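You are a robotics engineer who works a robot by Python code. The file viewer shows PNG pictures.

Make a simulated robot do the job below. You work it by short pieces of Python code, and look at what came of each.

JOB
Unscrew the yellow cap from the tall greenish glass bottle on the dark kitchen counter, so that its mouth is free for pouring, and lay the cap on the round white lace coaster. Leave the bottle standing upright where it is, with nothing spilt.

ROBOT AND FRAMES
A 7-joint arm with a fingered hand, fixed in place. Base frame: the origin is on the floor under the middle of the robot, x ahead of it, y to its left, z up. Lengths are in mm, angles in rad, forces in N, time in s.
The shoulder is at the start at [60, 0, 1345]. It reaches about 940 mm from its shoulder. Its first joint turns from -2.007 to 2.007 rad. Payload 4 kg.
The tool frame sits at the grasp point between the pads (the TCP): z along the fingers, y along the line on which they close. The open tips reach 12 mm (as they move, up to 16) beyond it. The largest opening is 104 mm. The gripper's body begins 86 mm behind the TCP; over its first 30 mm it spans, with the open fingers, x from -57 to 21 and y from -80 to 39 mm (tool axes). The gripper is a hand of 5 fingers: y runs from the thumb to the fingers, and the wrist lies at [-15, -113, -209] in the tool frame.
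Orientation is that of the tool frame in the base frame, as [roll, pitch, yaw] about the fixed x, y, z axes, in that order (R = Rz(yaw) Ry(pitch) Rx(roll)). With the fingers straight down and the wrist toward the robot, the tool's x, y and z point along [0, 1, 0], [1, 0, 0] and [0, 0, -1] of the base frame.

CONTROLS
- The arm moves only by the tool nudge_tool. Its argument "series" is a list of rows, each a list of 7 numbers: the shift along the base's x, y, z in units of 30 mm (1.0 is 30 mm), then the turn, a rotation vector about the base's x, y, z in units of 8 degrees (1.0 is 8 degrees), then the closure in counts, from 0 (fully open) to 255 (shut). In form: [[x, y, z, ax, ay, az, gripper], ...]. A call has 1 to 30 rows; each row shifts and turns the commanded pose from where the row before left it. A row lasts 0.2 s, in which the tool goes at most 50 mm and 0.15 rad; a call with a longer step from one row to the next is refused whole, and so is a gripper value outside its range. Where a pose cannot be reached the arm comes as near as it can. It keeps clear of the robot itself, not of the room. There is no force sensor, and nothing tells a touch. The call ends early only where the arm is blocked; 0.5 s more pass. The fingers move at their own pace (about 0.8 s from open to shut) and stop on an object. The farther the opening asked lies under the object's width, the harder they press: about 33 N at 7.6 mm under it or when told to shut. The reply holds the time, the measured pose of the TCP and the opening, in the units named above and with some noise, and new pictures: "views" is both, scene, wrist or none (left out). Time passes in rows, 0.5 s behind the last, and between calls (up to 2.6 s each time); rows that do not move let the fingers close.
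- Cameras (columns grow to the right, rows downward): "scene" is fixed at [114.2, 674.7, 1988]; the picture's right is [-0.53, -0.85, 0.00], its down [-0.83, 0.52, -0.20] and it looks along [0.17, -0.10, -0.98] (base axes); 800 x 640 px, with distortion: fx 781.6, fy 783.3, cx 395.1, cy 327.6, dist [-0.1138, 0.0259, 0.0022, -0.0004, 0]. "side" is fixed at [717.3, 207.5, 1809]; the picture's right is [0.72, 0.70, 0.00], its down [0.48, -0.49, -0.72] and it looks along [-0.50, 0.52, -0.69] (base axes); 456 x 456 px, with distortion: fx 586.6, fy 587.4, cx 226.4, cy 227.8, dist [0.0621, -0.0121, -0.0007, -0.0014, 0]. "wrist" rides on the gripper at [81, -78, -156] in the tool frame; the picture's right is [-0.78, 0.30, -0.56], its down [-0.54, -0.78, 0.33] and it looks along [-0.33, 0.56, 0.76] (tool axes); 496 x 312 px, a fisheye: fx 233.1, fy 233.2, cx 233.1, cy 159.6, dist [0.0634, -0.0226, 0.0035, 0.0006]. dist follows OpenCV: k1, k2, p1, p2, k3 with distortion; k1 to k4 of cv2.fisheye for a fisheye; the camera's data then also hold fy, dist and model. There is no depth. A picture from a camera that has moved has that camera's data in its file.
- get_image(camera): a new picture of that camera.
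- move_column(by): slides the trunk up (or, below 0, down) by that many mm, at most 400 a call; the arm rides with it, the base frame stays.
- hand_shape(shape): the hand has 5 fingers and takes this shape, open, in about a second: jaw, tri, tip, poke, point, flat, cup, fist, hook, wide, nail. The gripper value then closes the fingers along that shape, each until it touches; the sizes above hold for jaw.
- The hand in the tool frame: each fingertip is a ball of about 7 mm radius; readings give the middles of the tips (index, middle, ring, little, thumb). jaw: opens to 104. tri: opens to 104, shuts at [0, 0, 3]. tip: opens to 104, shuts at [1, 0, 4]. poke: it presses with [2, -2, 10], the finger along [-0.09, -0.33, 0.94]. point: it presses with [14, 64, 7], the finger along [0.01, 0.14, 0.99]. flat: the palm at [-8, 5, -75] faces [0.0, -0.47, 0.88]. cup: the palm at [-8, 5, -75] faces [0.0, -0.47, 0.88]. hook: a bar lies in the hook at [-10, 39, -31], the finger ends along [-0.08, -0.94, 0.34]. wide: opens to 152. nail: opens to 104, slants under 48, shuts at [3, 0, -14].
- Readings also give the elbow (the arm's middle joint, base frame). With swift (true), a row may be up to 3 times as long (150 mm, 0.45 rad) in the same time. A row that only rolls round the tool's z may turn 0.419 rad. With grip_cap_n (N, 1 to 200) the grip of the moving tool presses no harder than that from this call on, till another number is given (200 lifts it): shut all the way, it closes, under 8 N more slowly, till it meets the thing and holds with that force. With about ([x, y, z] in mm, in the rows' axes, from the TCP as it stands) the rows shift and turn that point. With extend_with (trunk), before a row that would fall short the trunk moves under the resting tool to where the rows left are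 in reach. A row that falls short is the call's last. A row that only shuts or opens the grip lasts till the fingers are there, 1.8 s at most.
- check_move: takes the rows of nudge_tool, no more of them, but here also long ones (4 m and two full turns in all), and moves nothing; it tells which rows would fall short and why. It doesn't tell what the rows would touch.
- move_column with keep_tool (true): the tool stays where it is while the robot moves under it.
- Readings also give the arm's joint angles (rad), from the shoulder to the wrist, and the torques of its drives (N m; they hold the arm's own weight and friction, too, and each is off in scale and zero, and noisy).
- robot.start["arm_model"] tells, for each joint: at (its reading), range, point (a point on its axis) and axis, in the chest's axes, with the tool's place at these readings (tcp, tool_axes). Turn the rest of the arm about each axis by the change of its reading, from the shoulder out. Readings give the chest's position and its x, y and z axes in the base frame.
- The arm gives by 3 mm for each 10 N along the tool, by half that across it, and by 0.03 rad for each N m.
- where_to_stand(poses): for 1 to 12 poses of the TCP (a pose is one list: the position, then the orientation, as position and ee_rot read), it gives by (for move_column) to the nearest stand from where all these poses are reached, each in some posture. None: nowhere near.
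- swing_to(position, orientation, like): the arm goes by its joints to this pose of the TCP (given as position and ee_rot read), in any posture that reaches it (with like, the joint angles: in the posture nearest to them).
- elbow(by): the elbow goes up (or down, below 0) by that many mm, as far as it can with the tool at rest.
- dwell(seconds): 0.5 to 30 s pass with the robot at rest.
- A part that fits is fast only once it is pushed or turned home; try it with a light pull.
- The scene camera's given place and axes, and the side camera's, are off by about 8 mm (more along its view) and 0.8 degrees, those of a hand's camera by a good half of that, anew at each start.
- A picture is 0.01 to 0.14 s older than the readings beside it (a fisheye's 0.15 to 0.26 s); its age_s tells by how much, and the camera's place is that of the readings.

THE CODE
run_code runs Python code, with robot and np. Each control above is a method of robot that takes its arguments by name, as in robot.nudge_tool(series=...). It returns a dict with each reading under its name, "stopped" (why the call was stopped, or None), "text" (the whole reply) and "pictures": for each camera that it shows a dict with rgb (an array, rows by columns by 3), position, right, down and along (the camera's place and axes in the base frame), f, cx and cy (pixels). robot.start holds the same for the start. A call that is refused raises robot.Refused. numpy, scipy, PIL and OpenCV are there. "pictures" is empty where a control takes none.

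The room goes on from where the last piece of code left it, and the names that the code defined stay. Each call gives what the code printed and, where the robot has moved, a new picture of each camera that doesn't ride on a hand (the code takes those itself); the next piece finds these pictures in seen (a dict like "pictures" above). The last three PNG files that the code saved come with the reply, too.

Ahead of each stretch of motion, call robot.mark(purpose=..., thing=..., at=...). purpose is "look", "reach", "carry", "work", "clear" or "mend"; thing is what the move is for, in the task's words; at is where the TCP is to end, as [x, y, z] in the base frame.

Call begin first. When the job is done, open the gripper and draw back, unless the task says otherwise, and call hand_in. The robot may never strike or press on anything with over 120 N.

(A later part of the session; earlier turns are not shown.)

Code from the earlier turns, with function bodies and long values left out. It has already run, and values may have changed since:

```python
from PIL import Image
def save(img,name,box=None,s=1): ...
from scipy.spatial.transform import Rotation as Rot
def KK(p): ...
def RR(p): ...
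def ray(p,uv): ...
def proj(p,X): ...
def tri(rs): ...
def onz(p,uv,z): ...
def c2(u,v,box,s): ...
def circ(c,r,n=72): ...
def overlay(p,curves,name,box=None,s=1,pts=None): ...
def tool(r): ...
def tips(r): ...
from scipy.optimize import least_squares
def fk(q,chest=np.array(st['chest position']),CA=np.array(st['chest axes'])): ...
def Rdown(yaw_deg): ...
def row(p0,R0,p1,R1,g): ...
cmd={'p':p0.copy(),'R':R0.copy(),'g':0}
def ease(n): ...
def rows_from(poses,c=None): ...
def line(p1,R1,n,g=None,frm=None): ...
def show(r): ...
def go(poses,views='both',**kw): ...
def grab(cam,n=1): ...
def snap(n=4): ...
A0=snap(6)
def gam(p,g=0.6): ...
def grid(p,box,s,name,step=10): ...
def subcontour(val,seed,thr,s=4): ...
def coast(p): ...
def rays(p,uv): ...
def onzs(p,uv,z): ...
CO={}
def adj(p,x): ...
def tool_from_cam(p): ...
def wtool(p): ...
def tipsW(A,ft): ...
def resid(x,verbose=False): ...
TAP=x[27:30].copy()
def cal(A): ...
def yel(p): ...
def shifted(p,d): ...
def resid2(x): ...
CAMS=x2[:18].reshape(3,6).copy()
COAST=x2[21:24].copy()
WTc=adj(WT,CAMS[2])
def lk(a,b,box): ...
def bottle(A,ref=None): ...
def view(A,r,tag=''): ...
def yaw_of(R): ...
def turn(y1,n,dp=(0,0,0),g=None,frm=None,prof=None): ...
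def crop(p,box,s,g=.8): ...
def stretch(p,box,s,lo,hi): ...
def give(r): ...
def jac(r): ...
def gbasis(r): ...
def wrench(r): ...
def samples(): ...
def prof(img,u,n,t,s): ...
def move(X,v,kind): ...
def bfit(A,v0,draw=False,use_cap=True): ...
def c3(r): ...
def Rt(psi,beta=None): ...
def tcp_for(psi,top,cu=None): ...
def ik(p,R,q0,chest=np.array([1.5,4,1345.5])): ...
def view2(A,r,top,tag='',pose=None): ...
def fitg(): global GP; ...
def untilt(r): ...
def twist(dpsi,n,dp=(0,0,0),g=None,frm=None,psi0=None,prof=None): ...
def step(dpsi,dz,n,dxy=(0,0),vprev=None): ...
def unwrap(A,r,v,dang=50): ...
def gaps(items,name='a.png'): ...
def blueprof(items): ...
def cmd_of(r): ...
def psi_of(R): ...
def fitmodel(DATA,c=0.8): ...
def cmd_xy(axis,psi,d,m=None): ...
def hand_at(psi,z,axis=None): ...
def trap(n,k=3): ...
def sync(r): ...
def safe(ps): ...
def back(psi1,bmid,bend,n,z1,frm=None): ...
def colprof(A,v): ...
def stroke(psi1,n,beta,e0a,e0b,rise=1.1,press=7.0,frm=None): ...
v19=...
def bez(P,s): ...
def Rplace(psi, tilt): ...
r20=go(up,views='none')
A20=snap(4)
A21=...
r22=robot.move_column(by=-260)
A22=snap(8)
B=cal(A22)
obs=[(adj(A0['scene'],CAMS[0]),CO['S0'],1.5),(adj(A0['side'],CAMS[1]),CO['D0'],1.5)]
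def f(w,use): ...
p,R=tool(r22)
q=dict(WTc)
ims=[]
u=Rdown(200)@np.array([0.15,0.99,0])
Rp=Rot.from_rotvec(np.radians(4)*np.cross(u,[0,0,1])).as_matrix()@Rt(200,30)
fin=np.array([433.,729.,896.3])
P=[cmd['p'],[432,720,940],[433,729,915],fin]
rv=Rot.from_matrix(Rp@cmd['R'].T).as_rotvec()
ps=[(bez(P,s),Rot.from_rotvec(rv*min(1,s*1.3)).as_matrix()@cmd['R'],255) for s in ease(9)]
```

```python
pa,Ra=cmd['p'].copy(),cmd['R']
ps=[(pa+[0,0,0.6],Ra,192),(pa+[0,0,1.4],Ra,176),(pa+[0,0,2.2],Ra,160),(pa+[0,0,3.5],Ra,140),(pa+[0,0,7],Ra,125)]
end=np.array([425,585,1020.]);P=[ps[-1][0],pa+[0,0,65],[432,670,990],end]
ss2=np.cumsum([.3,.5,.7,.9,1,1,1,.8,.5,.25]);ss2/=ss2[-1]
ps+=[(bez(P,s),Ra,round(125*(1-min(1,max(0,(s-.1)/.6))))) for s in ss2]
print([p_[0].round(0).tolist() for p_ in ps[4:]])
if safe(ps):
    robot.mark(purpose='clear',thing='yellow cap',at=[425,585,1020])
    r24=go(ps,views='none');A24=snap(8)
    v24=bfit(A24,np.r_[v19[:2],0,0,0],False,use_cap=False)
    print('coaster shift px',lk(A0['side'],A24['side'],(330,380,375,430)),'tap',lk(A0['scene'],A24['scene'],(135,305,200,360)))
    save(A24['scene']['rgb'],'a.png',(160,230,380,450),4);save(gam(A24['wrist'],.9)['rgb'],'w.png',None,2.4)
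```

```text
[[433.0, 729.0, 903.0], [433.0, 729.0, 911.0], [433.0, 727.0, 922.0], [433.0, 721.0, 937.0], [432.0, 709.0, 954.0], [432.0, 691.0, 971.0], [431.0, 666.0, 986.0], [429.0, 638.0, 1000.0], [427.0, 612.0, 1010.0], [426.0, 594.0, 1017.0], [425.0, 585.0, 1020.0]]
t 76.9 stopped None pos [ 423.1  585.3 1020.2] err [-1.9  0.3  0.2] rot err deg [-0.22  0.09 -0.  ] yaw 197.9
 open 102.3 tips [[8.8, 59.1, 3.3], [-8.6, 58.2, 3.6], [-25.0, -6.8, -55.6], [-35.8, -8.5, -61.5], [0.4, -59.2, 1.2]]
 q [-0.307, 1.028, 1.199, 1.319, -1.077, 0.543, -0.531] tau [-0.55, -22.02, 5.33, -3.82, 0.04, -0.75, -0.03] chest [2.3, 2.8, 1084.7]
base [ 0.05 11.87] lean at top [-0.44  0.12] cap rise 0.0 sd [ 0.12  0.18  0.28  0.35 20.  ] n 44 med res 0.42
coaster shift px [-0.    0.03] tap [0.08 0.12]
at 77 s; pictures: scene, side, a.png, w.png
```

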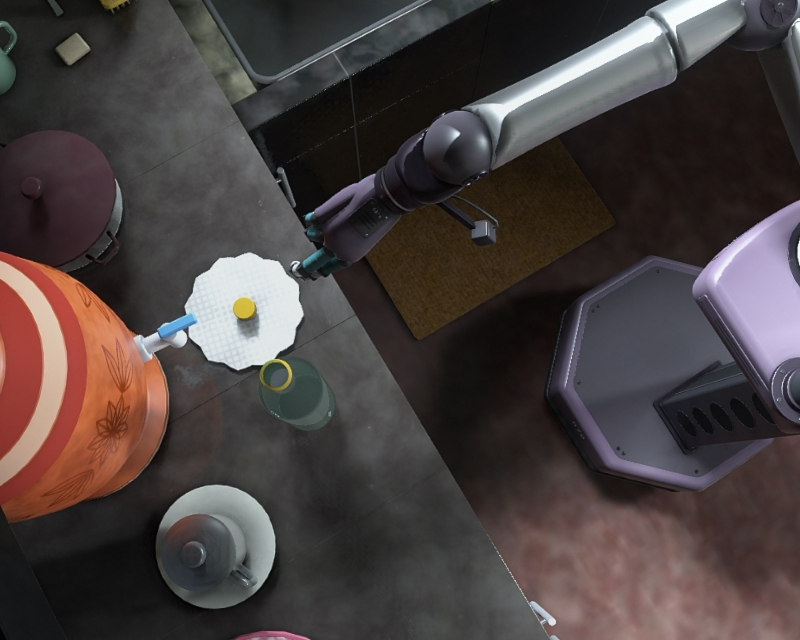

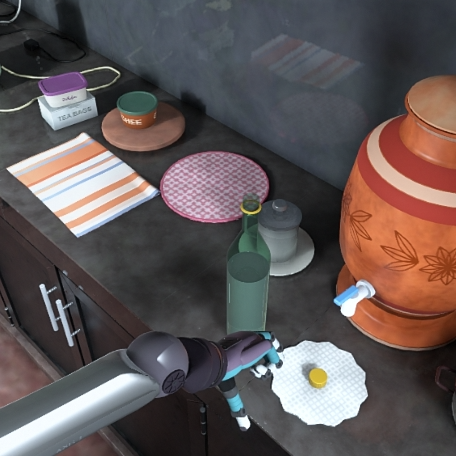

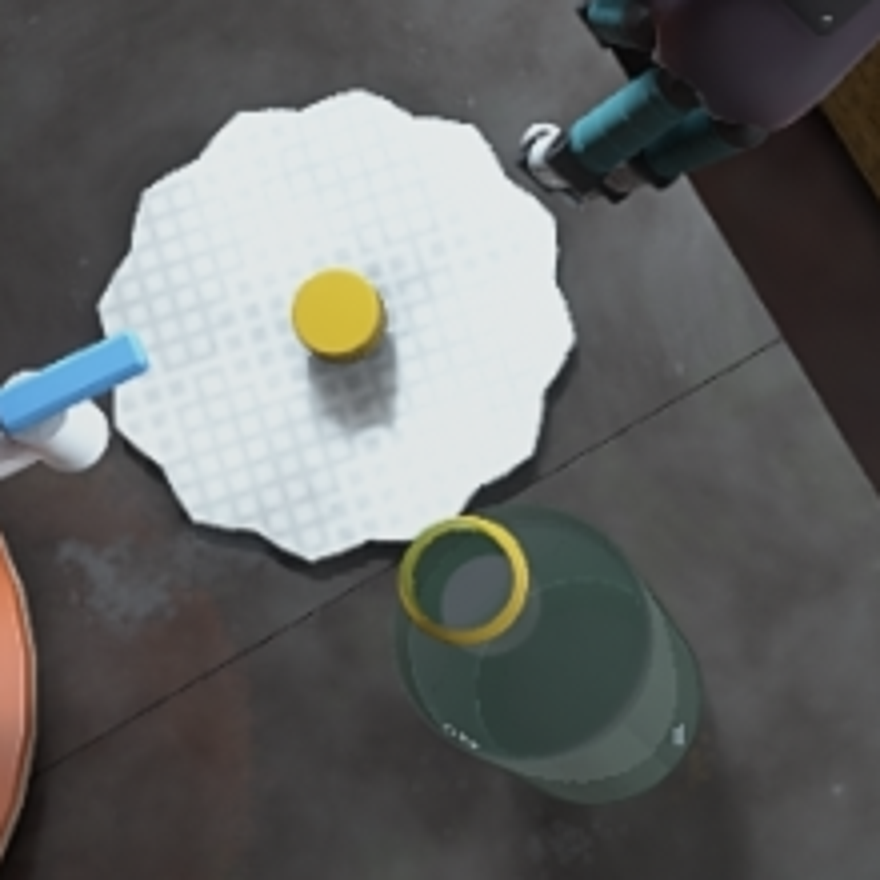

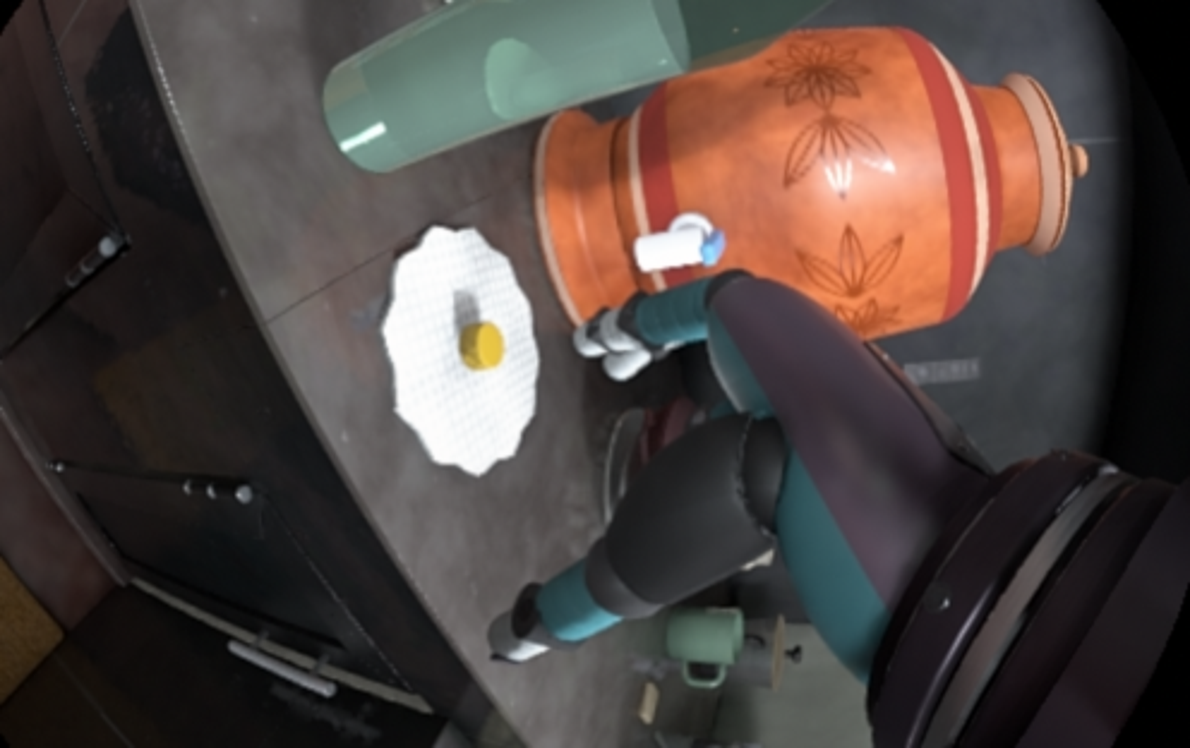

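Request:
hand_in()

```text
Handed in.
```

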